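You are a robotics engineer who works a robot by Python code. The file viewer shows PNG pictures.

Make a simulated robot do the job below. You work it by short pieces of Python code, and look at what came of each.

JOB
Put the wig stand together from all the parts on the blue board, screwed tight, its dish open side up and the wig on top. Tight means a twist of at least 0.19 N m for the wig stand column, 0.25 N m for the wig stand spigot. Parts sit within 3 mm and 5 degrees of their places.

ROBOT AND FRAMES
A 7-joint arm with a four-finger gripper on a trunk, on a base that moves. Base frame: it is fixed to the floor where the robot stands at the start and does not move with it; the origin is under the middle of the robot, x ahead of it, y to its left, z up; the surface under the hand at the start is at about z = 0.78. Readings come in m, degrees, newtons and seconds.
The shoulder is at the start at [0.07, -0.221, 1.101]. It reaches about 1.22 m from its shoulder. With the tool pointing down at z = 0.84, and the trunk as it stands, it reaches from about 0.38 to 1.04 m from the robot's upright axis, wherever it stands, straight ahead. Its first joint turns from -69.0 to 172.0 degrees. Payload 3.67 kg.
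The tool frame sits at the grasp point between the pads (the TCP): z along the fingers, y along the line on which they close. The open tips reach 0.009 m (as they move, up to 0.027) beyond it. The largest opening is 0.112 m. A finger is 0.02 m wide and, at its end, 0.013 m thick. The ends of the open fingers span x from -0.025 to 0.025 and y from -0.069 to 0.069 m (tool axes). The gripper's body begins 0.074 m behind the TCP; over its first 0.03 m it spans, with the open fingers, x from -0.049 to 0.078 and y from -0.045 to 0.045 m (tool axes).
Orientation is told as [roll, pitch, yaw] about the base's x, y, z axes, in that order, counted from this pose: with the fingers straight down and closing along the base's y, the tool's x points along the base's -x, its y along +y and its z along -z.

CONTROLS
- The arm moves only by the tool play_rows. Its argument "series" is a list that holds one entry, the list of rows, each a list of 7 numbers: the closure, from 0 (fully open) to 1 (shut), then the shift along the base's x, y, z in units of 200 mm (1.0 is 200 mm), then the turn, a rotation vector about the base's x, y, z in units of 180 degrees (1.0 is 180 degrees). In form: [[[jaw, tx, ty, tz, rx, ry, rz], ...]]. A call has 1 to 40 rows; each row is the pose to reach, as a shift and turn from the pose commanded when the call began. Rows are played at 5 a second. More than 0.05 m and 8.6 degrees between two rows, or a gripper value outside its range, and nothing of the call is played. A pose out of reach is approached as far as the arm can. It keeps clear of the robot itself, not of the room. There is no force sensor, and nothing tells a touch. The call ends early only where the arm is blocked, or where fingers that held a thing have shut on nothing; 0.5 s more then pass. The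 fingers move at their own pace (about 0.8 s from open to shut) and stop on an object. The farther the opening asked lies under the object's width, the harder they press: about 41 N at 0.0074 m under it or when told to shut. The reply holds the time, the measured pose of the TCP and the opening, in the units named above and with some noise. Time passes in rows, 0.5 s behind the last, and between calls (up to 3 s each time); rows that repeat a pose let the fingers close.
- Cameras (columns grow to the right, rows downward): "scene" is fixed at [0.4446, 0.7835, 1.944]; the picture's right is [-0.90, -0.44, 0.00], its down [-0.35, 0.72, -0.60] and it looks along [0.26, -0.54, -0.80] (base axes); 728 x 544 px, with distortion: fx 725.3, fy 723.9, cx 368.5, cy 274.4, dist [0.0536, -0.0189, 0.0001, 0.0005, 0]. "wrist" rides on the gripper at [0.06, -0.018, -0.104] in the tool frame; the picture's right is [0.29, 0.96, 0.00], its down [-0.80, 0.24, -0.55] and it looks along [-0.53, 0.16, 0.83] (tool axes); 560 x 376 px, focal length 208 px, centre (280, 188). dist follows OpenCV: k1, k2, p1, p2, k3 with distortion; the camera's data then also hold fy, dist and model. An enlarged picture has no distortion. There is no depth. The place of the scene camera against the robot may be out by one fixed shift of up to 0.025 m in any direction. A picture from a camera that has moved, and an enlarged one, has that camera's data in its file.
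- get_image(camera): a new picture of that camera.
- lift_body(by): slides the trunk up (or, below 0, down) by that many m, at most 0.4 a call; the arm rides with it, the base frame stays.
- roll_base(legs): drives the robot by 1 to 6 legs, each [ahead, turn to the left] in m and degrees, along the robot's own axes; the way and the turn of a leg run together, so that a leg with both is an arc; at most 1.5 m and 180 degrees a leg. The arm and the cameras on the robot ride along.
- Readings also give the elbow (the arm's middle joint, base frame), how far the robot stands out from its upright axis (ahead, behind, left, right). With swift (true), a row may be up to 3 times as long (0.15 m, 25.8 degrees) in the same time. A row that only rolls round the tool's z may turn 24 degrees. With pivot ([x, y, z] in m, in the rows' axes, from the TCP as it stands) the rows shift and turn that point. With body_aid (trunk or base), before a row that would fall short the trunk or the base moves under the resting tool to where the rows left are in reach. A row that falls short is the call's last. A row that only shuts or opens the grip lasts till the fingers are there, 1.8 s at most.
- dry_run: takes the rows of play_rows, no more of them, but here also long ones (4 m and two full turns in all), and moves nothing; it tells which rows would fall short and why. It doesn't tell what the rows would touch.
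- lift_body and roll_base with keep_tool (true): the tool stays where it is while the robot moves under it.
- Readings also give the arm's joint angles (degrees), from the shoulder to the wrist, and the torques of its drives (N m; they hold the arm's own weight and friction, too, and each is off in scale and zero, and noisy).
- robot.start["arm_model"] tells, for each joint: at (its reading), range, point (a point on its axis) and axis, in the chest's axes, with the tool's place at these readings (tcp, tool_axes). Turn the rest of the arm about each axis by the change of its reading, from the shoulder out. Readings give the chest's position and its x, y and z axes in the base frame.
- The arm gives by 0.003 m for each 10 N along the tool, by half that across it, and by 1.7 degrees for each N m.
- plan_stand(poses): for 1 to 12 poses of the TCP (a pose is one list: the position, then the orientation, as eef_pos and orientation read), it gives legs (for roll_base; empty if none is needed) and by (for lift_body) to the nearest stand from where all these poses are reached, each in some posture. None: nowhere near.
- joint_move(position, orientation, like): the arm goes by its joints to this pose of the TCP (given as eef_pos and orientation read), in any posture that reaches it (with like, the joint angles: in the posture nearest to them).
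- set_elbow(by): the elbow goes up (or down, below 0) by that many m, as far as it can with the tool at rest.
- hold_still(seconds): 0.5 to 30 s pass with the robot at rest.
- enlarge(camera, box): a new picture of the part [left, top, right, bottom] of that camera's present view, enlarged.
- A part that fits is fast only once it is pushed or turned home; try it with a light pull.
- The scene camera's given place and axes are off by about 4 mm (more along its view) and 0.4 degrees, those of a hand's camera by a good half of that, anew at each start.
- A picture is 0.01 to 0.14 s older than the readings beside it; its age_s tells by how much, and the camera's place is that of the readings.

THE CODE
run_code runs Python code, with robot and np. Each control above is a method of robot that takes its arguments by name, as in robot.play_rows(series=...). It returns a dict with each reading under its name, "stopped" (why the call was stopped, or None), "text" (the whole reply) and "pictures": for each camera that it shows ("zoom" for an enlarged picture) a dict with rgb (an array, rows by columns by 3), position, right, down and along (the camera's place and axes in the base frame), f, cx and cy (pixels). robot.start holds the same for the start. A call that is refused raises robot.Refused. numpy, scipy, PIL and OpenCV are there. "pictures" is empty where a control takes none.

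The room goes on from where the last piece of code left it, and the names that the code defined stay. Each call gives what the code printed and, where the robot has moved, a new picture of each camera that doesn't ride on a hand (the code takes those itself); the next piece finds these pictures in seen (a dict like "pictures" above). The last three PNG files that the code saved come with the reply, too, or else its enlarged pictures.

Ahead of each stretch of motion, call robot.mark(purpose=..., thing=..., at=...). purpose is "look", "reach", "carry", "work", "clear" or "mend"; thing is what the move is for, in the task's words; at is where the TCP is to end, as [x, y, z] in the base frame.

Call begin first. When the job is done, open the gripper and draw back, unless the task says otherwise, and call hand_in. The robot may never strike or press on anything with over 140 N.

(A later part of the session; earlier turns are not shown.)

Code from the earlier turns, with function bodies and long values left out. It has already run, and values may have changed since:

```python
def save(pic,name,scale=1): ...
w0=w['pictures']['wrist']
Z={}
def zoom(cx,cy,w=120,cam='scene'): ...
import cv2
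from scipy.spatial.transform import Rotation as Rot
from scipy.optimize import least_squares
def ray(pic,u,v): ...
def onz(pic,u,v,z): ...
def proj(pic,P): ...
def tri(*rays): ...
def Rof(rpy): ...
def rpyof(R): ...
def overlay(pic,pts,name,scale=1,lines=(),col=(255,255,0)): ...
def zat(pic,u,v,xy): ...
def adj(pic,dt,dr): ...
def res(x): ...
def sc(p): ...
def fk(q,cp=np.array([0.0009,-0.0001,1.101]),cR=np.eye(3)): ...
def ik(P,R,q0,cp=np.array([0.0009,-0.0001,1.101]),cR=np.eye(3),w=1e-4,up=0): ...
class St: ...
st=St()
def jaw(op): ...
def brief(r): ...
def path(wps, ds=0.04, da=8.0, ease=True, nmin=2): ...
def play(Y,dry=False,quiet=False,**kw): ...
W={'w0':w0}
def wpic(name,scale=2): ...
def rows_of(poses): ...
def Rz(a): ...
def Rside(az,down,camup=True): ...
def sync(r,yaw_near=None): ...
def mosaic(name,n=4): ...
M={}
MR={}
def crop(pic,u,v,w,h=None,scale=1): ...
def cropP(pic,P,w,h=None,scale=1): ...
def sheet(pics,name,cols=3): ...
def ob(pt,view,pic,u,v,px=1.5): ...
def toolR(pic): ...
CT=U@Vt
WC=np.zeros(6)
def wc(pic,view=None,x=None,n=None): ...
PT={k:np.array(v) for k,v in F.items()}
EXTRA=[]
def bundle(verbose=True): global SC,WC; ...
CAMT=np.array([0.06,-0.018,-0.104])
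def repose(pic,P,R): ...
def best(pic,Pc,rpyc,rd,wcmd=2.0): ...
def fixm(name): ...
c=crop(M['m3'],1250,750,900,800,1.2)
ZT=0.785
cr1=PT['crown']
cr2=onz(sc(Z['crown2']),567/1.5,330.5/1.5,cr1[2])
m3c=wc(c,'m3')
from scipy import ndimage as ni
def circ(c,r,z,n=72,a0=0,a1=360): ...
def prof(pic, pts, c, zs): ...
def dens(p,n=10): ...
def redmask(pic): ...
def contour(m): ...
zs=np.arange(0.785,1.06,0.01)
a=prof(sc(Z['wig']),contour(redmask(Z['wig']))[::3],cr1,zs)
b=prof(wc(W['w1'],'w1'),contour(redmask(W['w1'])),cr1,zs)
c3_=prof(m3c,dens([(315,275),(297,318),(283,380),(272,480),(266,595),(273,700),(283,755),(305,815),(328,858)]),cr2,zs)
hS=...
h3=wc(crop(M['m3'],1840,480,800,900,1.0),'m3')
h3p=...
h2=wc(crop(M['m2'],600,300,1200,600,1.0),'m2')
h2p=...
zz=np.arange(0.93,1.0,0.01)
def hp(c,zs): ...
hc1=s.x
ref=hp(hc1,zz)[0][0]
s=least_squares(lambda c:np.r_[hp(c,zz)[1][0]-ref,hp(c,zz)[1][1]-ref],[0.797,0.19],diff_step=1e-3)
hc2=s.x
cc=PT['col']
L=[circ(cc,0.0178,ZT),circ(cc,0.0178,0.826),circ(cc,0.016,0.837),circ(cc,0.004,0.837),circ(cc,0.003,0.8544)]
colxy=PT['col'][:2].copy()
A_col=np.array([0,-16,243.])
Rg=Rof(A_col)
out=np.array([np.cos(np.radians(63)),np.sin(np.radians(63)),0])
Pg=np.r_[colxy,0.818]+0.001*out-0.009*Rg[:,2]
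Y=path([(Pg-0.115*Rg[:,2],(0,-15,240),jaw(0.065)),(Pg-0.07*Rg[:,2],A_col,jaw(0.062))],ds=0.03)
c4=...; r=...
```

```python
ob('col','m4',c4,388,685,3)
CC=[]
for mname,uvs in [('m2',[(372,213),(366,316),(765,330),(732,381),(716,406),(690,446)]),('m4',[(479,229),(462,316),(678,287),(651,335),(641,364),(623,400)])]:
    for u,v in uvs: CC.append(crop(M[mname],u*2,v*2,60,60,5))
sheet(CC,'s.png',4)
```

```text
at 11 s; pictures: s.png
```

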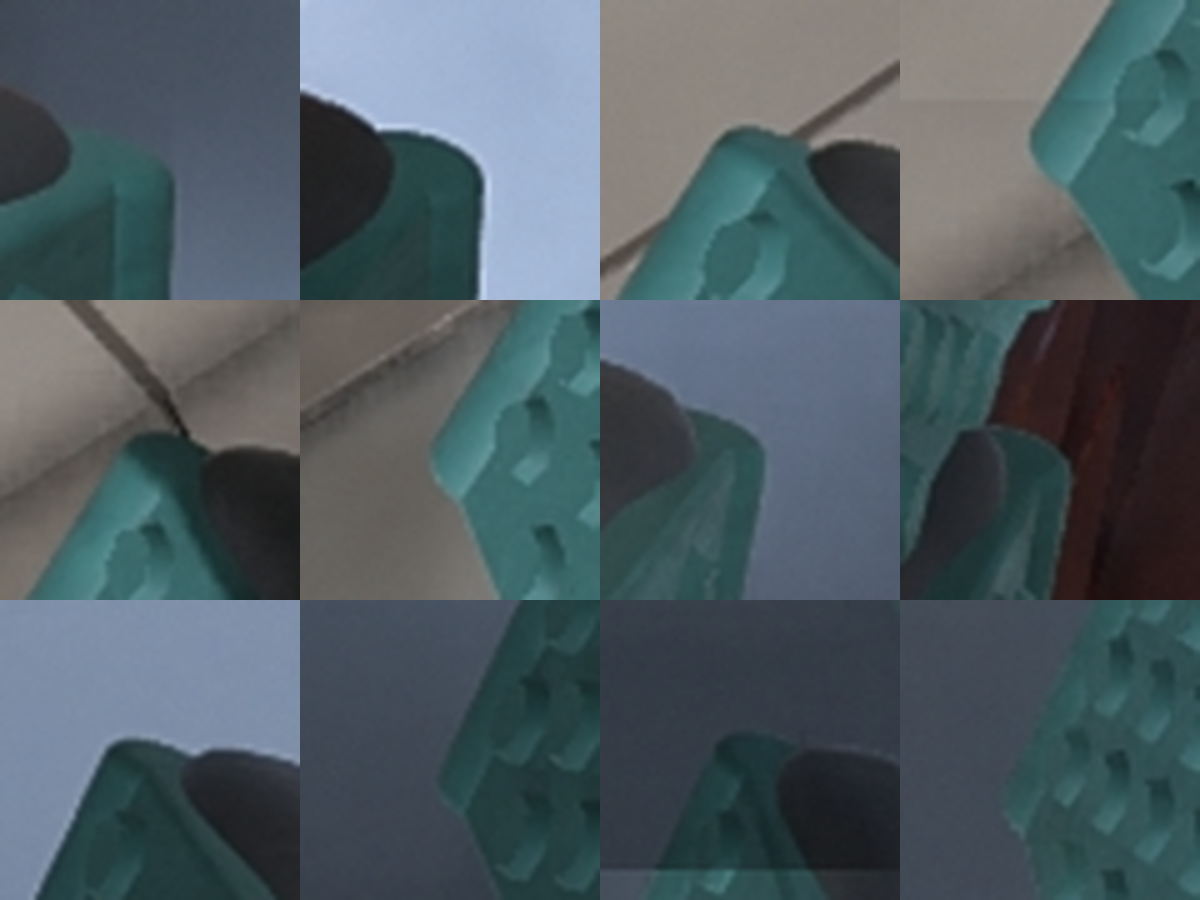

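```python
padobs=[(115,180),(128,196),(180,172),(172,190),(163,178),(162,200),(135,150),(140,162),(148,175),(166,212),(152,170),(127,230)]
padmod=[(1,1,-1),(-1,1,-1),(1,1,1),(1,-1,1),(-1,1,1),(-1,-1,1)]*2
padpics=[repose({k:v for k,v in c_.items() if k!='rgb'},np.zeros(3),np.eye(3)) for c_ in CC]
def padres(x,w_):
    r=[]
    for i,(pic,uv,(s1,s2,s3)) in enumerate(zip(padpics,padobs,padmod)):
        h,z=(x[1],x[2]) if i<6 else (x[3],x[4])
        r+=list((proj(adj(pic,w_[:3],w_[3:]),np.array([s1*0.015+s2*x[0],s3*h,z]))-uv)/6)
    r+=[(x[1]-0.0560-0.0004)/0.0007,(x[3]-0.0311-(x[1]-0.056))/0.0005,(x[2]-0.0075)/0.0015]
    return np.array(r)
s=least_squares(lambda x:np.r_[padres(x[:5]*1e-3,x[5:]*1e-3),x[5:8]/2,(x[8:]-WC[3:]*1e3)/2.5],np.r_[9,56,7,31,20,WC*1e3]); print(s.x,s.fun.round(1))
PADX=s.x[:5]*1e-3
J=s.jac[:27,:5]; PJ=np.eye(27)-J@np.linalg.pinv(J)
EXTRA[:]=[lambda pt,w_:PJ@padres(PADX,w_)*0.7]
bundle()
```

```text
[ 9.8732 57.0342  6.6082 32.1825 22.67    1.5239 -0.1806  1.5854 -2.1517
  1.3397  1.1637] [ 0.2  0.2  0.4 -0.6 -0.3 -0.  -0.7 -0.   1.4  0.7  0.  -0.  -0.5 -0.1
 -0.5  2.   0.1 -1.2  0.1  0.1 -0.3 -0.7  0.1 -0.5  0.9  0.1 -0.6  0.8
 -0.1  0.8  0.4  0.  -1.4]
SC [  1.6246 -19.4417  16.8578   2.9036   5.4109   1.3461] 
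WC [ 1.4207 -0.1222  1.7004 -3.2089  0.4006  2.602 ] sd [0.35 0.22 1.27 1.19 1.31 1.18] cost 16.286169857207113
c3 [0.4027 0.3553 0.7872] sd mm [0.76 0.61 1.7 ]
col [0.6867 0.3396 0.856 ] sd mm [0.34 0.45 1.26]
crown [0.5716 0.1871 1.0363] sd mm [0.37 0.37 1.3 ]
stud [0.9497 0.0005 0.827 ] sd mm [1.32 0.77 1.69]
[]
at 11 s; pictures: none, as the robot has not moved
```

```python
ZT=0.7865
colxy=PT['col'][:2].copy()+[-0.0003,0.0002]
Pg=np.r_[colxy,0.819]+0.0007*out-0.009*Rg[:,2]
Y=path([(Pg,A_col,jaw(0.048))],ds=0.02)
Y=np.r_[Y,[np.r_[Pg,A_col,jaw(0.038)],np.r_[Pg,A_col,jaw(0.025)]]]
r=play(Y); wpic('w5',0); mosaic('m5'); print(fixm('m5'),st.P)
def colmodel(B,ax=np.array([0,0,1.])):
    Rm=Rot.align_vectors([ax],[[0,0,1]])[0].as_matrix()
    return [circ((0,0),r_,z_)@Rm.T+B for r_,z_ in [(0.017,0),(0.017,0.040),(0.0155,0.052),(0.004,0.052),(0.003,0.0695)]]
overlay(wc(cropP(M['m5'],np.r_[colxy,0.83],600,600,1.5)),[],'b.png',1,colmodel(np.r_[colxy,ZT]))
```

```text
t 13.9 pos [0.688, 0.3422, 0.8273] ori [-0.2, -16.2, -117.0] open 0.0338 stop None
  q [102.8, 21.5, 48.3, 86.5, -65.0, -69.6, -156.9] tau [52.52, 0.18, 13.67, -5.29, -0.13, -0.37, 0.27] elbow [0.6775, -0.0022, 1.3077] chest [-0.0002, -0.0004, 1.221]
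mosaic m5 7.1 s [0. 0. 0.] (829.9, 1120.0, 752.0) (829.9, 1120.0, 752.0)
(array([0.6878, 0.3427, 0.8271]), array([  -0.0745,  -16.1079, -117.0493])) [0.6878 0.3426 0.8277]
at 14 s; pictures: scene, b.png
```

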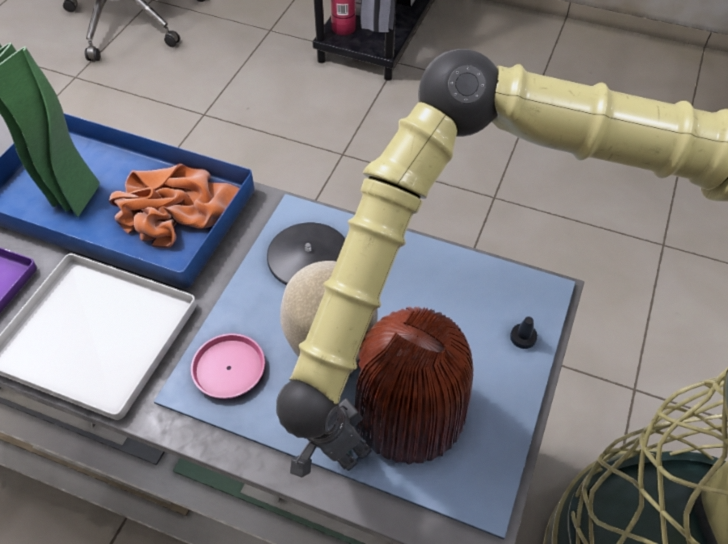

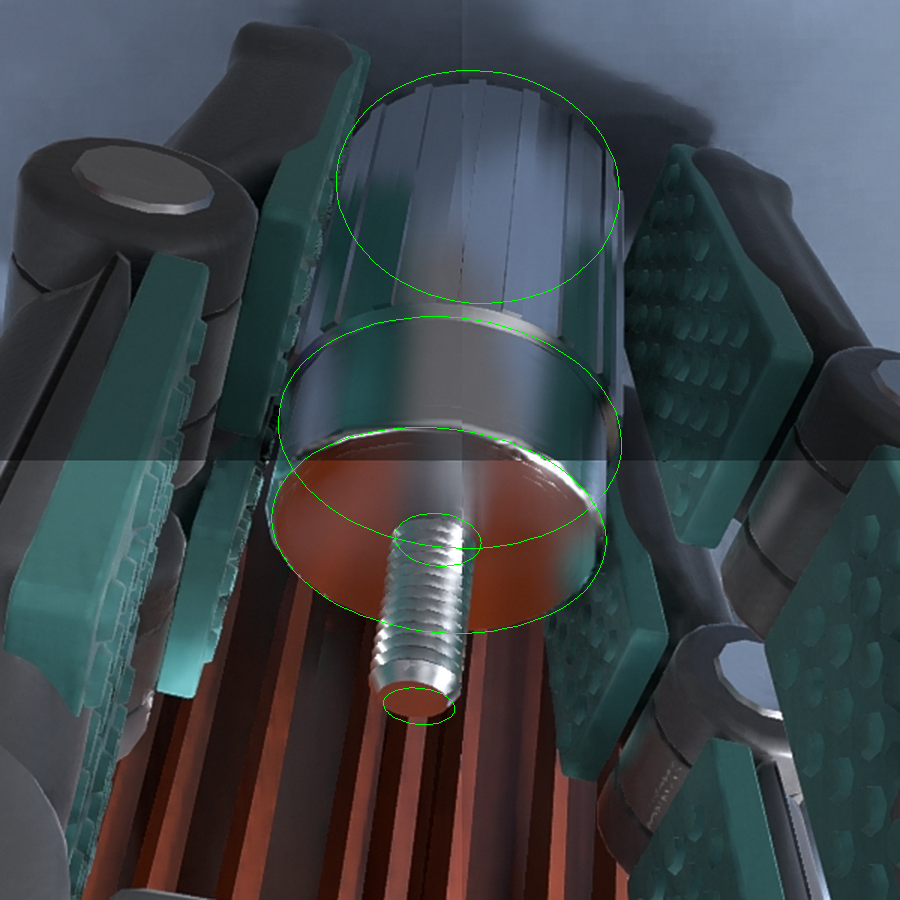

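```python
Btool=Rg.T@(np.r_[colxy,ZT]-st.P); AXtool=Rg.T@np.array([0,0,1.]); print(Btool,AXtool)
sx=PT['stud']; A2=np.array([0,-16,205.])
Pa=np.r_[sx[:2],0.975]-Rof(A2)@Btool
robot.mark(purpose='carry',thing='wig stand column',at=(sx-Rof(A2)@Btool).round(4).tolist())
Y=path([(st.P+[0.004,0.008,0.06],A_col,st.c),((0.715,0.345,1.06),(0,-16,238),st.c),((0.80,0.21,1.14),(0,-16,225),st.c),((0.925,0.04,1.10),(0,-16,209),st.c),(Pa,A2,st.c)],ds=0.04)
r=play(Y,dry=True)
if 'every row' in r['text']:
    r=play(Y); wpic('w6'); mosaic('m6'); print(fixm('m6'),st.P)
    P6,R6=best(M['m6_raw'],*MR['m6'])
    overlay(wc(cropP(M['m6'],P6+R6@(Btool+0.04*AXtool),600,600,1.5)),[],'b.png',1,colmodel(P6+R6@Btool,R6@AXtool))
    c6=cropP(M['m6'],PT['stud'],120,120,5); overlay(wc(c6),[PT['stud']],'c.png')
```

```text
[0.0083 0.     0.0404] [-0.2756 -0.     -0.9613]
20 rows; every row is in reach
t 18.8 pos [0.9529, 0.0034, 1.018] ori [-0.1, -16.0, -154.9] open 0.0338 stop None
  q [118.7, 50.9, 41.9, 74.2, -59.3, -87.1, -159.8] tau [46.53, -16.68, 15.1, -7.31, -0.01, -0.45, 0.17] elbow [0.6654, -0.2811, 1.3642] chest [0.0015, -0.0005, 1.2214]
mosaic m6 7.3 s [0. 0. 0.] (829.9, 1120.0, 752.0) (829.9, 1120.0, 752.0)
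(array([0.9528, 0.0022, 1.0163]), array([  -0.0825,  -16.0691, -154.8953])) [0.9526 0.0018 1.0162]
at 19 s; pictures: scene, w6.png, b.png, c.png
```

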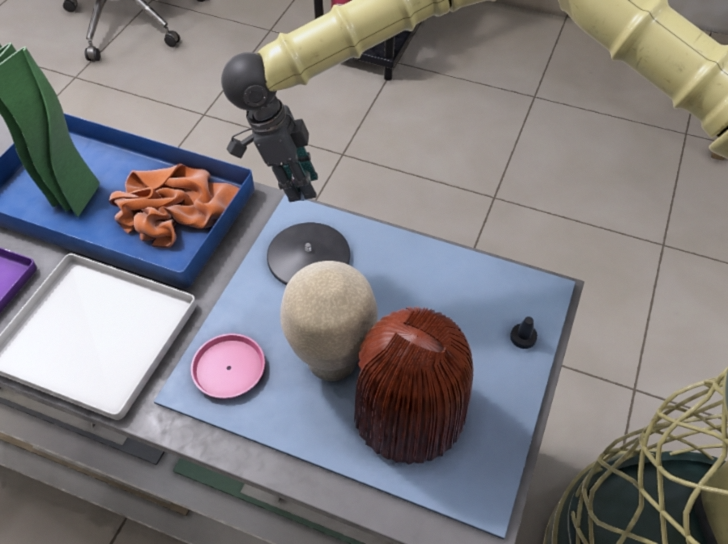

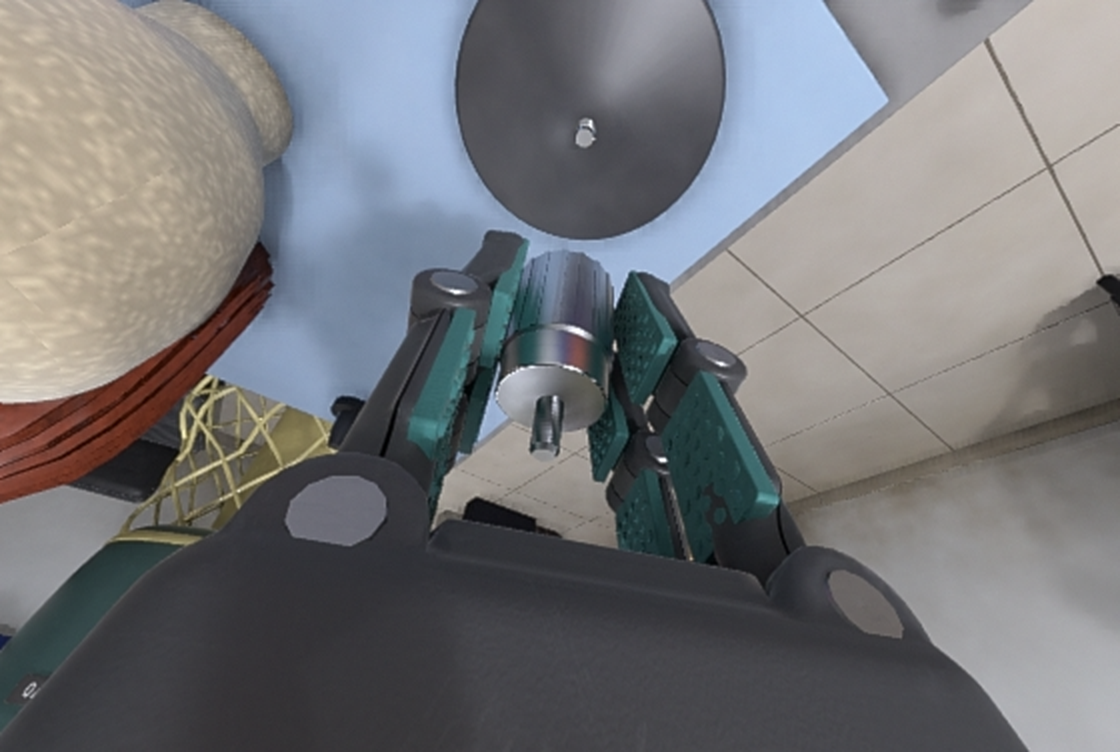

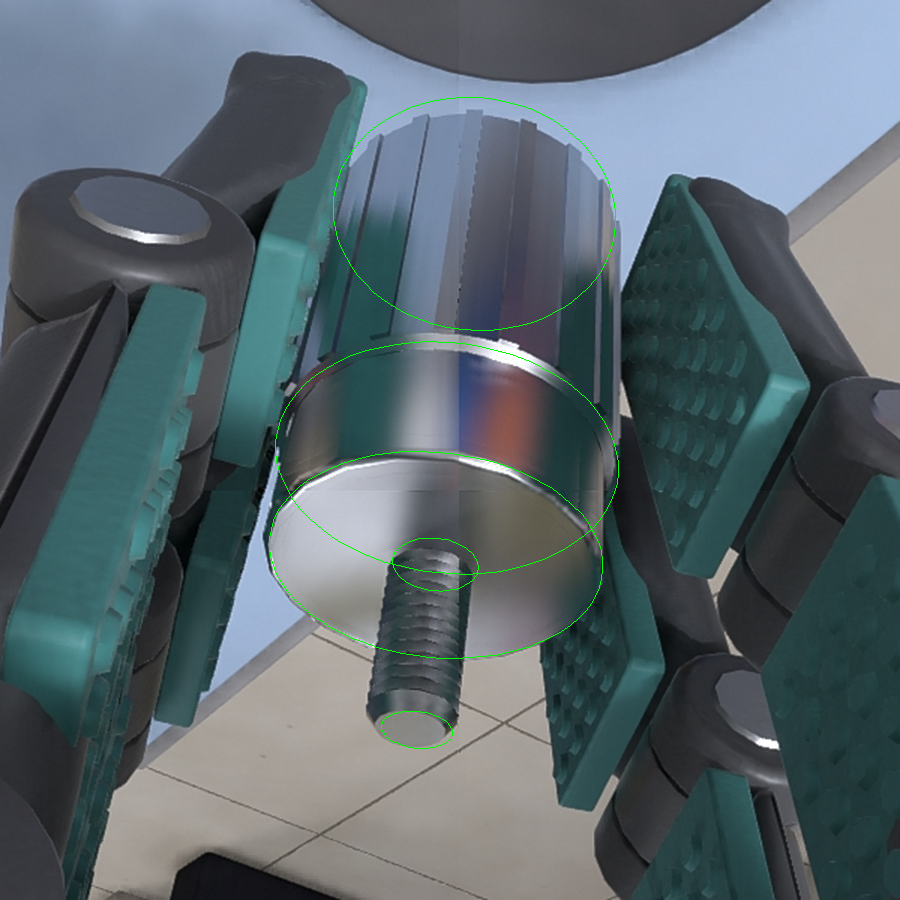

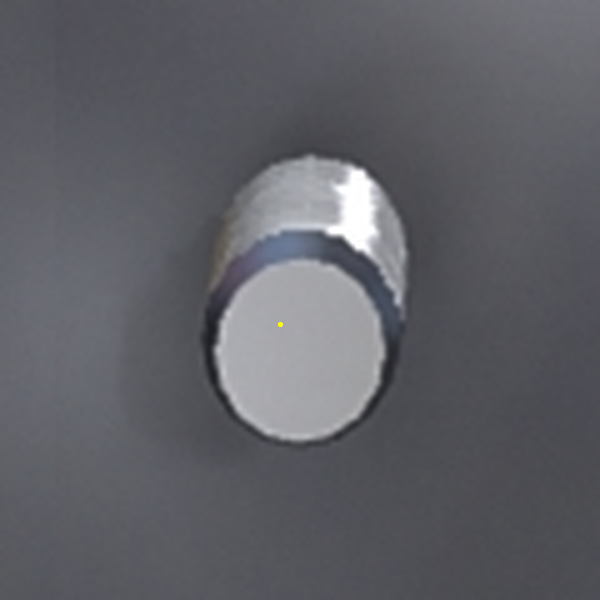

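```python
ob('stud','m6',c6,300.5,350,3)
bundle()
ch=repose(cropP(M['m6'],P6+R6@(Btool+0.04*AXtool),600,600,1.5),np.zeros(3),np.eye(3))
def circres(pic,uvs,Cc,ax,r):
    o_=[]
    for uv in uvs:
        o,d=ray(pic,*uv); t=(Cc-o)@ax/(d@ax); o_.append(np.linalg.norm(o+t*d-Cc)-r)
    return np.array(o_)
bot=[(365,148),(400,127),(447,114),(502,117),(552,137),(590,168)]
top=[(268,540),(285,502),(330,471),(410,455),(480,463),(545,492),(590,535),(603,580),(578,628),(520,654),(350,641),(290,598)]
# same rims in the picture taken before the grip
top4=[(195,480),(215,420),(290,355),(420,330),(520,355),(600,420),(638,520),(618,605),(570,648),(208,545)]
def fcol(x):
    x=x*1e-3; B=x[:3]; ax=Rot.from_rotvec([x[3],x[4],0]).apply(AXtool); rb,rt,ht,hs=x[5:9]; p=wc(ch)
    return np.r_[circres(p,bot,B,ax,rb)/2e-4,circres(p,top,B+ht*ax,ax,rt)/3e-4,(proj(p,B+hs*ax)-[411,730])/2,
      circres(wc(c4,'m4'),top4,PT['col']-[0,0,hs-ht],np.array([0,0,1.]),rt)/3e-4,(rb-0.0168)/3e-4,(hs-0.069)/0.0015,x[3:5]/0.01,(B+hs*ax-(Btool+0.0695*AXtool))/0.001]
s=least_squares(fcol,np.r_[Btool,0,0,0.0168,0.0155,0.052,0.0695]*1e3); print(s.x,s.fun.round(1))
Btool2=s.x[:3]*1e-3; AX2=Rot.from_rotvec([s.x[3]*1e-3,s.x[4]*1e-3,0]).apply(AXtool)
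sx=PT['stud']; Pa=sx+[0,0,0.042]-Rof(A2)@Btool2
r=play(path([(Pa,A2,st.c)],ds=0.03)); wpic('w7',0); mosaic('m7'); print(fixm('m7'),st.P)
c7=cropP(M['m7'],PT['stud']+[0,0,0.015],300,300,3); overlay(wc(c7),[PT['stud']],'c.png',1,[circ(sx,0.005,sx[2]),circ(sx,0.006,sx[2]-0.014)])
```

```text
SC [  2.3642 -17.7721  17.8632   1.8895   5.8678   0.2595] 
WC [ 1.517   0.018   1.2023 -2.1798  0.8733  3.3702] sd [0.35 0.21 1.24 1.06 1.24 1.11] cost 18.22255494613671
c3 [0.4025 0.3552 0.787 ] sd mm [0.72 0.62 1.69]
col [0.6867 0.3394 0.856 ] sd mm [0.34 0.41 1.25]
crown [0.5715 0.1868 1.0365] sd mm [0.34 0.34 1.26]
stud [ 0.9498 -0.0006  0.8271] sd mm [0.49 0.45 1.29]
[]
[ 7.3785  0.168  38.2799 -5.0848  1.7707 16.8571 15.6415 50.1772 67.2514] [ 0.9 -0.1 -0.  -0.2 -0.6  0.1 -0.4 -0.3 -0.1  0.2  0.3 -0.5 -0.2  0.7
  1.6 -0.  -0.7 -1.   1.3  0.  -0.3 -0.3 -0.5  0.1  0.6 -0.1 -0.2  1.5
  0.8 -1.2  0.2 -1.2 -0.5  0.2 -0.4 -0.2  0. ]
t 20.6 pos [0.9524, 0.0029, 0.9082] ori [-0.2, -16.0, -154.9] open 0.0338 stop None
  q [110.4, 50.0, 41.4, 73.0, -59.9, -78.9, -160.8] tau [47.46, -11.19, 14.53, -6.57, 0.03, -0.42, 0.21] elbow [0.6783, -0.2642, 1.3196] chest [-0.0002, 0.0001, 1.2212]
mosaic m7 6.5 s [0. 0. 0.] (829.9, 1120.0, 752.0) (829.9, 1120.0, 752.0)
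(array([0.9529, 0.0021, 0.908 ]), array([  -0.1099,  -16.0211, -154.9185])) [0.9528 0.0011 0.9079]
at 21 s; pictures: scene, c.png
```

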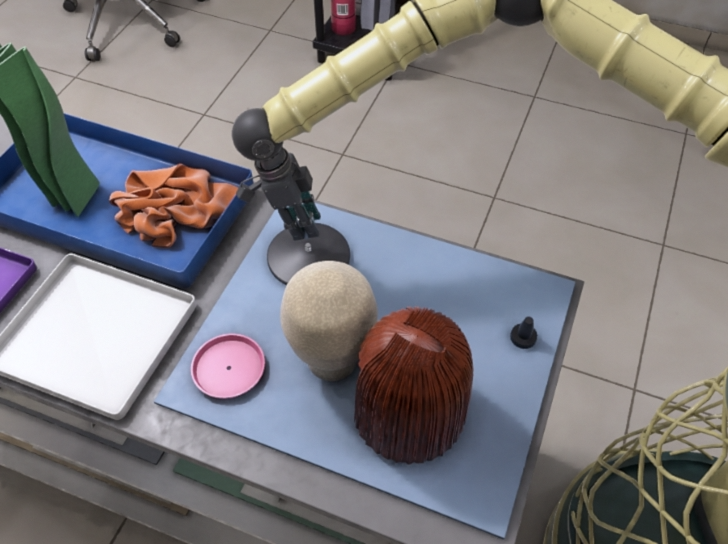

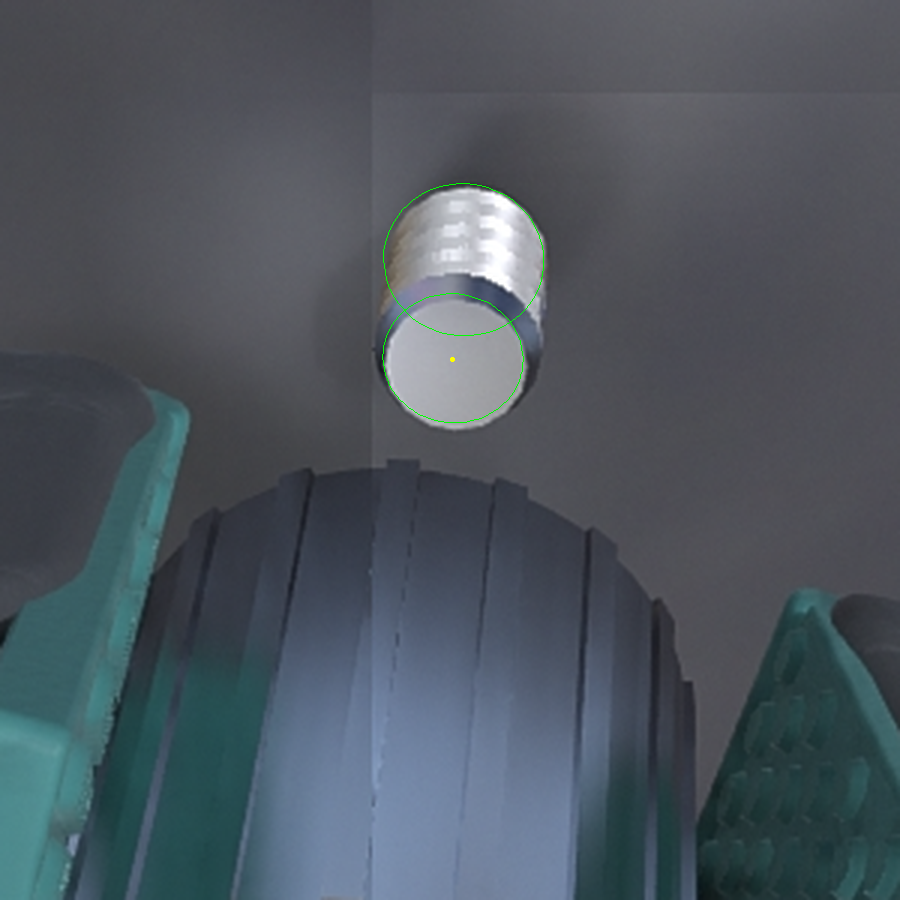

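```python
ob('stud','m7',c7,455,364,2); bundle(False); print(PT['stud'])
sc7=onz(wc(repose(c7,st.P,Rof([-0.11,-16.02,205.08]))),455,364,PT['stud'][2]); print('stud in commanded terms',sc7)
AXY=(sc7[:2]*2+PT['stud'][:2])/3
def chest(r): return np.array(r['chest position']),np.array(r['chest axes']).T
def wrench(r,r0):
    p,Rm,pts,axs=fk(np.array(r['joint angles']),*chest(r)); Jv=np.cross(axs,p-pts)
    d=np.array(r['joint torques'])-np.array(r0['joint torques']); w_=1/np.array([1,1,0.6,0.5,0.12,0.12,0.1])
    Fv=np.linalg.lstsq(Jv[:6]*w_[:6,None],-d[:6]*w_[:6],rcond=None)[0]; return Fv.round(1),d.round(2)
def fkp(r): return fk(np.array(r['joint angles']),np.array([0,-0.0003,r['chest position'][2]]),chest(r)[1])[0]
def shift(a,b,box):
    x0,y0,x1,y1=box; g=lambda p:cv2.GaussianBlur(cv2.cvtColor(p['rgb'],cv2.COLOR_RGB2GRAY).astype(np.float32),(0,0),1)
    m_=cv2.matchTemplate(g(b),g(a)[y0:y1,x0:x1],cv2.TM_CCOEFF_NORMED); _,v,_,(x,y)=cv2.minMaxLoc(m_)
    sub=lambda l,c,r_:(l-r_)/(2*(l-2*c+r_))
    try: return np.array([x-x0+sub(*m_[y,x-1:x+2]),y-y0+sub(*m_[y-1:y+2,x])]),v
    except Exception: return np.array([x-x0,y-y0]),v
rfree=st.last; Pfree=st.P.copy(); g0=zoom(290,205,160)
def colpose(zb,yaw,pitch=-16): 
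    A=np.array([0,pitch,yaw]); return np.r_[AXY,zb]-Rof(A)@Btool2,A
zs_=PT['stud'][2]
Y=np.array([np.r_[colpose(zs_+d,205)[0],A2,st.c] for d in [0.033,0.02,0.01,0.004,0.001,-0.0015,-0.004]])
r=play(Y); g1=zoom(290,205,160); print(st.P,wrench(r,rfree),fkp(r)-fkp(rfree),st.P-Pfree)
sheet([g0,g1],'s.png',2); wpic('w8')
```

```text
[ 0.9497 -0.0007  0.8272]
stud in commanded terms [ 0.9496 -0.0019  0.8272]
t 22.4 pos [0.952, 0.0014, 0.8626] ori [-0.2, -15.9, -154.9] open 0.0338 stop None
  q [106.7, 49.5, 41.5, 71.9, -60.1, -75.8, -161.4] tau [45.79, -7.79, 12.8, -6.47, 0.1, -0.88, 0.14] elbow [0.6881, -0.2544, 1.2967] chest [0.0006, -0.0005, 1.2211]
[0.9527 0.0001 0.862 ] (array([1.8, 2. , 1.2]), array([-1.67,  3.4 , -1.73,  0.1 ,  0.07, -0.46, -0.07])) [-0.0008 -0.0023 -0.0451] [-0.0001 -0.0009 -0.0459]
at 22 s; pictures: scene, s.png, w8.png
```

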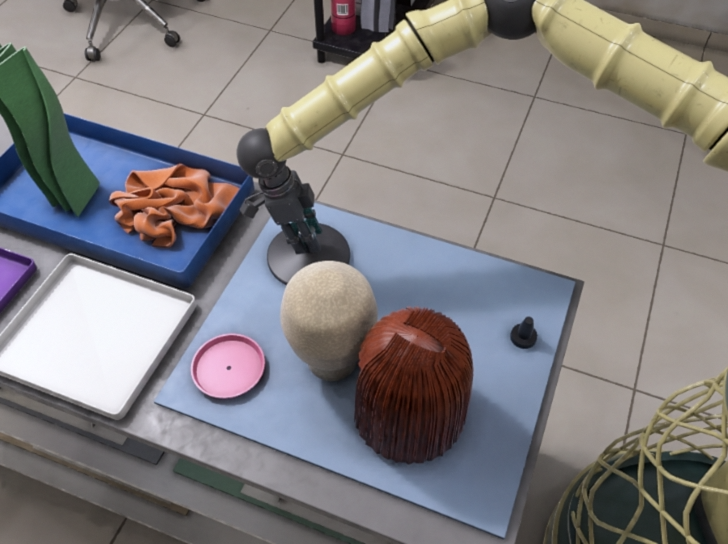

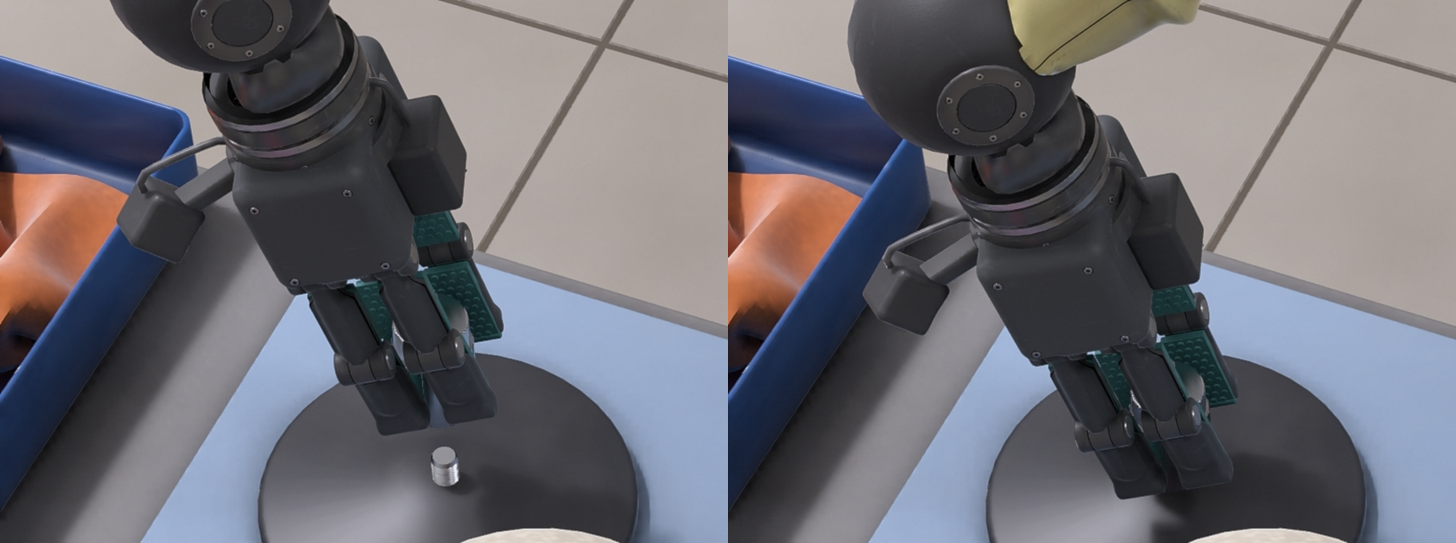

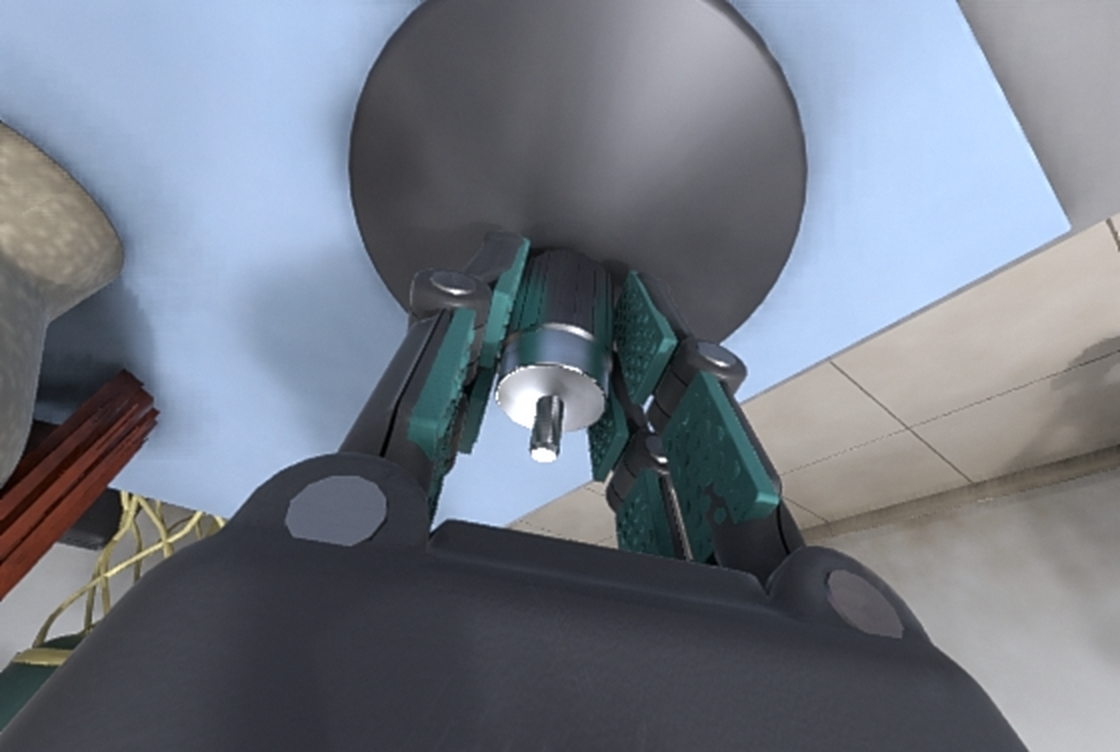

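```python
d01,v=shift(g0,g1,(340,240,480,380)); Q=onz(sc(g0),410,310,0.935)
print(d01,v,proj(sc(g0),Q+st.P-Pfree)-proj(sc(g0),Q))
r1=st.last; P1=st.P.copy()
r=play(np.array([np.r_[colpose(zs_+d,205)[0],A2,st.c] for d in [-0.0055,-0.007]])); g2=zoom(290,205,160)
print(st.P,wrench(r,r1),fkp(r)-fkp(r1))
Q1=Q+P1-Pfree; print(shift(g1,g2,(350,310,490,450)),proj(sc(g0),Q1+st.P-P1)-proj(sc(g0),Q1))
```

```text
[ 9.3961 68.6603] 0.8259707689285278 [ 8.9763 70.4328]
t 23.2 pos [0.9531, 0.0017, 0.8593] ori [-0.2, -15.9, -154.8] open 0.0338 stop None
  q [106.3, 49.4, 41.5, 71.6, -60.0, -75.6, -161.6] tau [46.9, -6.46, 12.18, -7.06, -0.05, -1.38, 0.1] elbow [0.6863, -0.2566, 1.2963] chest [0.0008, -0.0002, 1.2211]
[0.9527 0.0001 0.859 ] (array([ 0.6,  2. , -2. ]), array([ 1.11,  1.33, -0.62, -0.59, -0.15, -0.5 , -0.04])) [ 0.0004 -0.0006 -0.0044]
(array([-0.4004,  5.4731], dtype=float32), 0.987494707107544) [0.489 4.565]
at 23 s; pictures: scene, 143_zoom.png
```

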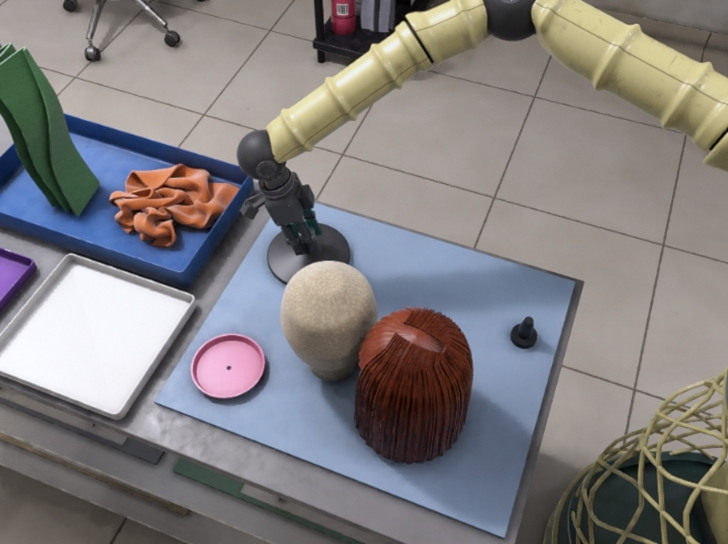

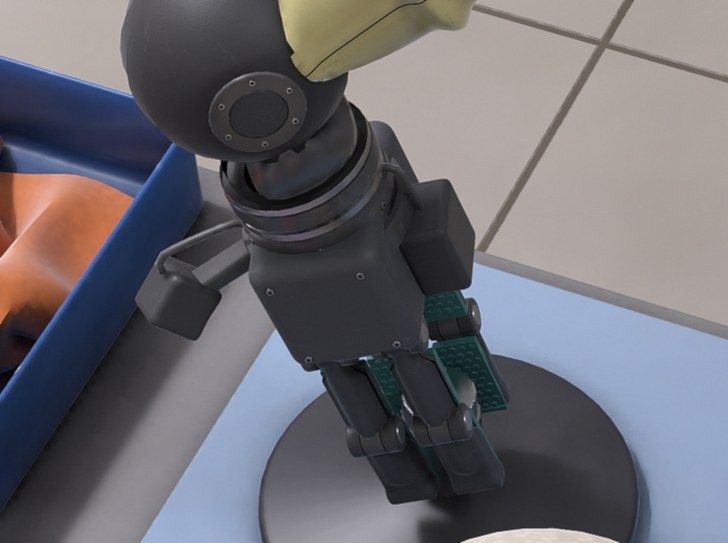

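```python
def edgepts(pic,uv,nrm,half=8,sign=0):
    g=cv2.GaussianBlur(pic['rgb'].astype(np.float32),(0,0),0.8); t=np.arange(-half,half+0.01,0.25); o=[];sv=[]
    for p,n in zip(uv,nrm):
        q=p+t[:,None]*n-0.5
        pr=np.stack([ni.map_coordinates(g[...,k],[q[:,1],q[:,0]],order=1,mode='nearest') for k in range(3)],1)
        d=ni.gaussian_filter1d(pr,2.5,axis=0,order=1); d=np.linalg.norm(d,axis=1) if sign==0 else sign*d.sum(1)
        i=np.argmax(d[2:-2])+2; o.append(p+t[i]*n); sv.append(d[i])
    return np.array(o),np.array(sv)
def fitcirc(pic,c,r,z,fixr=False,half=8,thr=4,sign=0,a0=0,a1=360,name=None,it=2):
    c=np.array(c[:2],float)
    for k in range(it):
        uv=proj(pic,circ(c,r,z,180,a0,a1)); n=proj(pic,circ(c,r*1.01,z,180,a0,a1))-uv; n/=np.linalg.norm(n,axis=1)[:,None]
        H,Wd=pic['rgb'].shape[:2]; ok=(uv[:,0]>half)&(uv[:,0]<Wd-half)&(uv[:,1]>half)&(uv[:,1]<H-half)
        e,sv=edgepts(pic,uv[ok],n[ok],half if k==0 else max(3,half/2),sign); e=e[sv>thr]
        Q=np.array([onz(pic,*p,z)[:2] for p in e])
        s=least_squares(lambda x:np.r_[np.linalg.norm(Q*1e3-x[:2],axis=1)-(r*1e3 if fixr else x[2]),1e-3*(x[2]-r*1e3)],np.r_[c,r]*1e3,loss='cauchy',f_scale=0.25)
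        c=s.x[:2]*1e-3; r=r if fixr else s.x[2]*1e-3
    if name: overlay(pic,[np.r_[q,z] for q in Q],name,1,[circ(c,r,z)])
    return c,r,int((np.abs(s.fun)<0.4).sum())
np.set_printoptions(precision=5,suppress=True)
for g in [Z['base'],g0,g1,g2]: print(fitcirc(sc(g),PT['stud'],0.0835,0.7965,sign=1,a0=180,a1=380))
for k in ['m6','m7']: print(k,fitcirc(wc(M[k],k),PT['stud'],0.0835,0.7965,sign=1,half=14))
def wzoom(Pt,w=150):
    u,v=proj(repose(w0,np.zeros(3),np.eye(3)),np.array(Pt)); return zoom(u,v,w,'wrist')
zc=repose(wzoom(Btool+0.04*AXtool,190),np.zeros(3),np.eye(3))
def colmodel(B,ax=np.array([0,0,1.])):
    Rm=Rot.align_vectors([ax],[[0,0,1]])[0].as_matrix()
    return [circ((0,0),r_,z_)@Rm.T+B for r_,z_ in [(0.01686,0),(0.01564,0.0502),(0.003,0.06725)]]
overlay(wc(zc),[],'b.png',2,colmodel(Btool2,AX2))
```

```text
(array([ 0.95082, -0.00175]), np.float64(0.08463605947205155), 162)
(array([ 0.95076, -0.00155]), np.float64(0.08466387602865111), 126)
(array([ 0.95073, -0.00148]), np.float64(0.08469135539466742), 122)
(array([ 0.95068, -0.00196]), np.float64(0.0846549845355409), 119)
m6 (array([ 0.94932, -0.00125]), np.float64(0.08511603708473263), 126)
m7 (array([ 0.9492 , -0.00144]), np.float64(0.08562796701482445), 96)
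at 23 s; pictures: b.png
```

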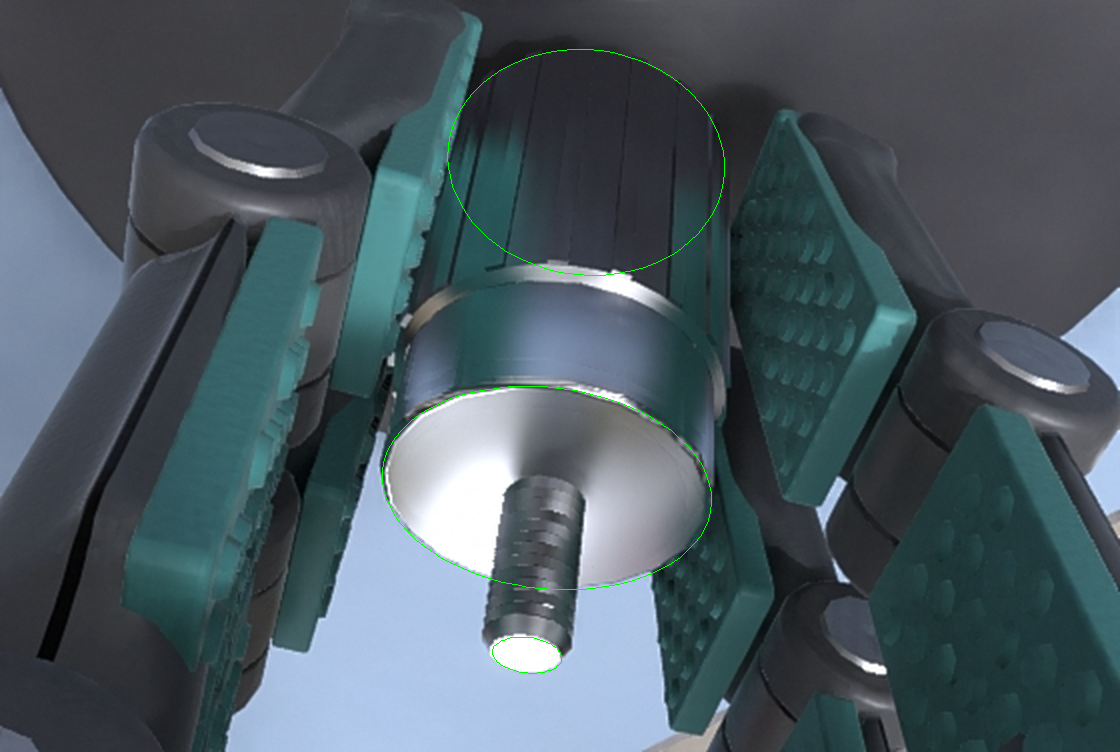

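```python
r2=st.last; P2=st.P.copy()
r=play(np.array([np.r_[colpose(zs_+d,205)[0],A2,st.c] for d in [-0.0085,-0.010]])); g3=zoom(290,205,160)
print(st.P,wrench(r,r2),fkp(r)-fkp(r2))
print(shift(g2,g3,(350,310,490,450)),proj(sc(g0),Q1+st.P-P2)-proj(sc(g0),Q1))
print(fitcirc(sc(g3),PT['stud'],0.0835,0.7965,sign=1,a0=180,a1=380))
```

```text
t 23.8 pos [0.9531, 0.0017, 0.8593] ori [-0.2, -15.9, -154.8] open 0.0338 stop None
  q [106.2, 49.3, 41.6, 71.4, -59.9, -75.6, -161.7] tau [42.68, -7.95, 10.88, -6.08, -0.21, -0.61, 0.16] elbow [0.6858, -0.2524, 1.293] chest [0.0001, -0.0003, 1.2212]
[0.95273 0.00014 0.85601] (array([-1.3, -1.5,  6.6]), array([-4.22, -1.49, -1.3 ,  0.98, -0.16,  0.77,  0.06])) [0.00111 0.0009  0.00082]
(array([-0.05653,  0.161  ], dtype=float32), 0.9978209733963013) [0.48898 4.56502]
(array([ 0.95058, -0.00199]), np.float64(0.08463646033522267), 120)
at 24 s; pictures: scene, 147_zoom.png
```

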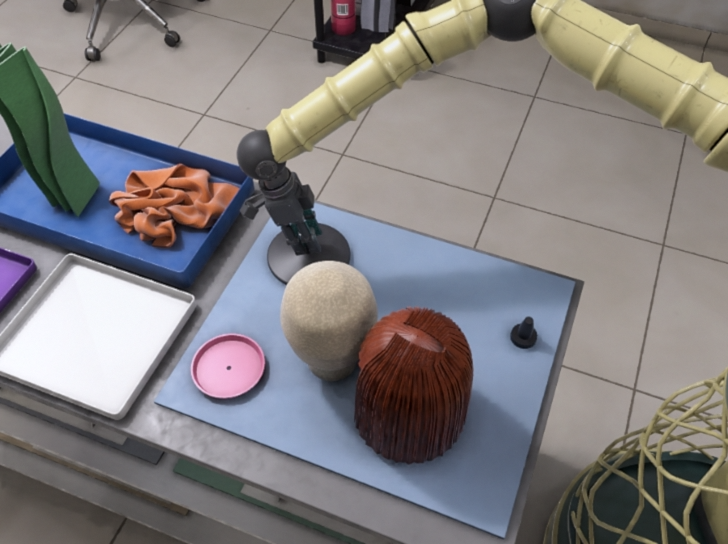

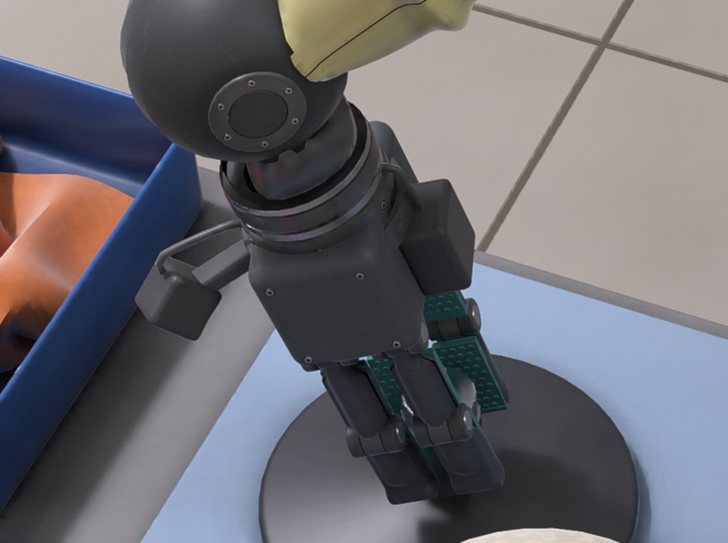

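```python
AXY=np.array([0.9496,-0.0012])
robot.mark(purpose='work',thing='wig stand column',at=colpose(zs_-0.0108,-110)[0].round(4).tolist())
v=np.ones(39);v[0]=0.5;v[-1]=0.5; u=np.cumsum(v)/v.sum()
Y=np.array([np.r_[np.concatenate(colpose(zs_-0.0095-0.0013*t,205-315*t)),st.c] for t in u])
r=play(Y,dry=True)
if 'every row' in r['text']:
    r=play(Y); g4=zoom(300,215,160); print(st.P,fkp(r)); wpic('w9')
    print(W['w9']['position']-st.R@CAMT)
    print(fitcirc(sc(g4),PT['stud'],0.0835,0.7965,sign=1,a0=180,a1=380))
```

```text
39 rows; every row is in reach
t 32.0 pos [0.9509, 0.003, 0.8574] ori [-0.2, -16.1, -109.9] open 0.0338 stop None
  q [113.4, 4.9, -26.9, 77.0, 13.0, -49.5, 117.4] tau [52.55, -5.71, -7.66, -10.62, -0.11, -0.33, 0.22] elbow [0.6177, 0.0848, 1.3969] chest [0.0014, -0.0004, 1.2213]
[0.95063 0.00211 0.85521] [0.95026 0.00298 0.8575 ]
[0.95118 0.00261 0.85627]
(array([ 0.95046, -0.00193]), np.float64(0.08471462235476018), 99)
at 32 s; pictures: scene, w9.png
```

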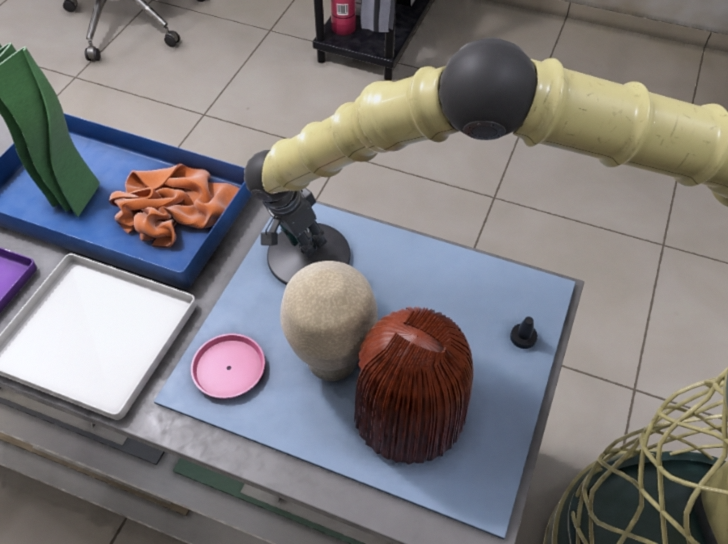

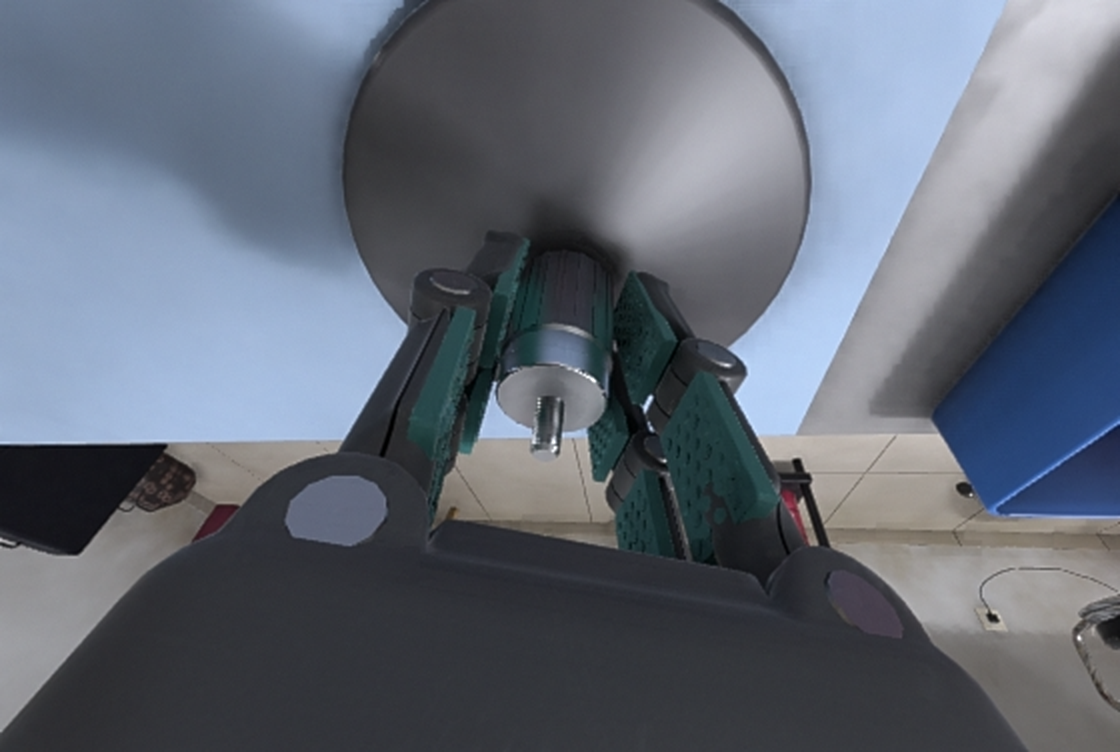

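```python
for k,zc_,A in [('w8',0.862,A2),('w9',0.8572,st.rpy)]:
    print(k,fitcirc(wc(repose(W[k],np.r_[colpose(0,A[2])[0][:2],zc_],Rof(A))),AXY,0.0855,0.7965,sign=1,half=4))
def roll(y1,c=None,step=23.0,z1=None,last=0.5):
    y0=st.rpy[2] if not hasattr(roll,'y') or roll.y is None else roll.y
    n=int(np.ceil(abs(y1-y0)/step+ (0.4+1-last))); v=np.ones(n)
    if n>1: v[0]=0.6; v[-1]=last
    return y0+(y1-y0)*np.cumsum(v)/v.sum()
def yaws(y0,y1,step=23.0):
    n=int(np.ceil(abs(y1-y0)/step+0.9)); v=np.ones(n); v[0]=0.6; v[-1]=0.5
    return y0+(y1-y0)*np.cumsum(v)/v.sum()
def row(P,A,c): return np.r_[P,A,c]
Pu=np.r_[AXY+[0,-0.0002],0.852]; co=jaw(0.058)
Y=[row(st.P,st.rpy,co)]
for t in (1/3,2/3,1): Y.append(row(st.P+(Pu-st.P)*t,(0,-16*(1-t),-110+18*t),co))
for y in yaws(-92,160): Y.append(row(Pu,(0,0,y),co))
r=play(Y,dry=True)
if 'every row' in r['text']:
    r=play(Y); wpic('w10'); mosaic('m10'); print(fixm('m10'),st.P)
    c10=cropP(M['m10'],np.r_[AXY,0.865],500,500,2); overlay(wc(c10),[],'b.png',1,colmodel(np.r_[AXY,0.818]))
```

```text
w8 (array([ 0.94912, -0.002  ]), np.float64(0.08548701749547186), 90)
w9 (array([ 0.94965, -0.00324]), np.float64(0.08593052517148762), 94)
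16 rows; every row is in reach
t 36.1 pos [0.949, 0.0001, 0.8521] ori [0.1, 0.1, 160.3] open 0.0578 stop None
  q [117.9, 49.1, 25.0, 84.1, -62.1, -52.0, -111.0] tau [43.8, -15.74, 12.1, -7.44, -0.08, 0.14, 0.25] elbow [0.6698, -0.2719, 1.3532] chest [0.001, -0.0019, 1.2212]
mosaic m10 6.9 s [0. 0. 0.] (829.9, 1120.0, 752.0) (829.9, 1120.0, 752.0)
(array([ 0.94949, -0.00104,  0.85176]), array([  0.09081,   0.03575, 160.17721])) [ 0.9496 -0.0014  0.852 ]
at 36 s; pictures: scene, w10.png, b.png
```

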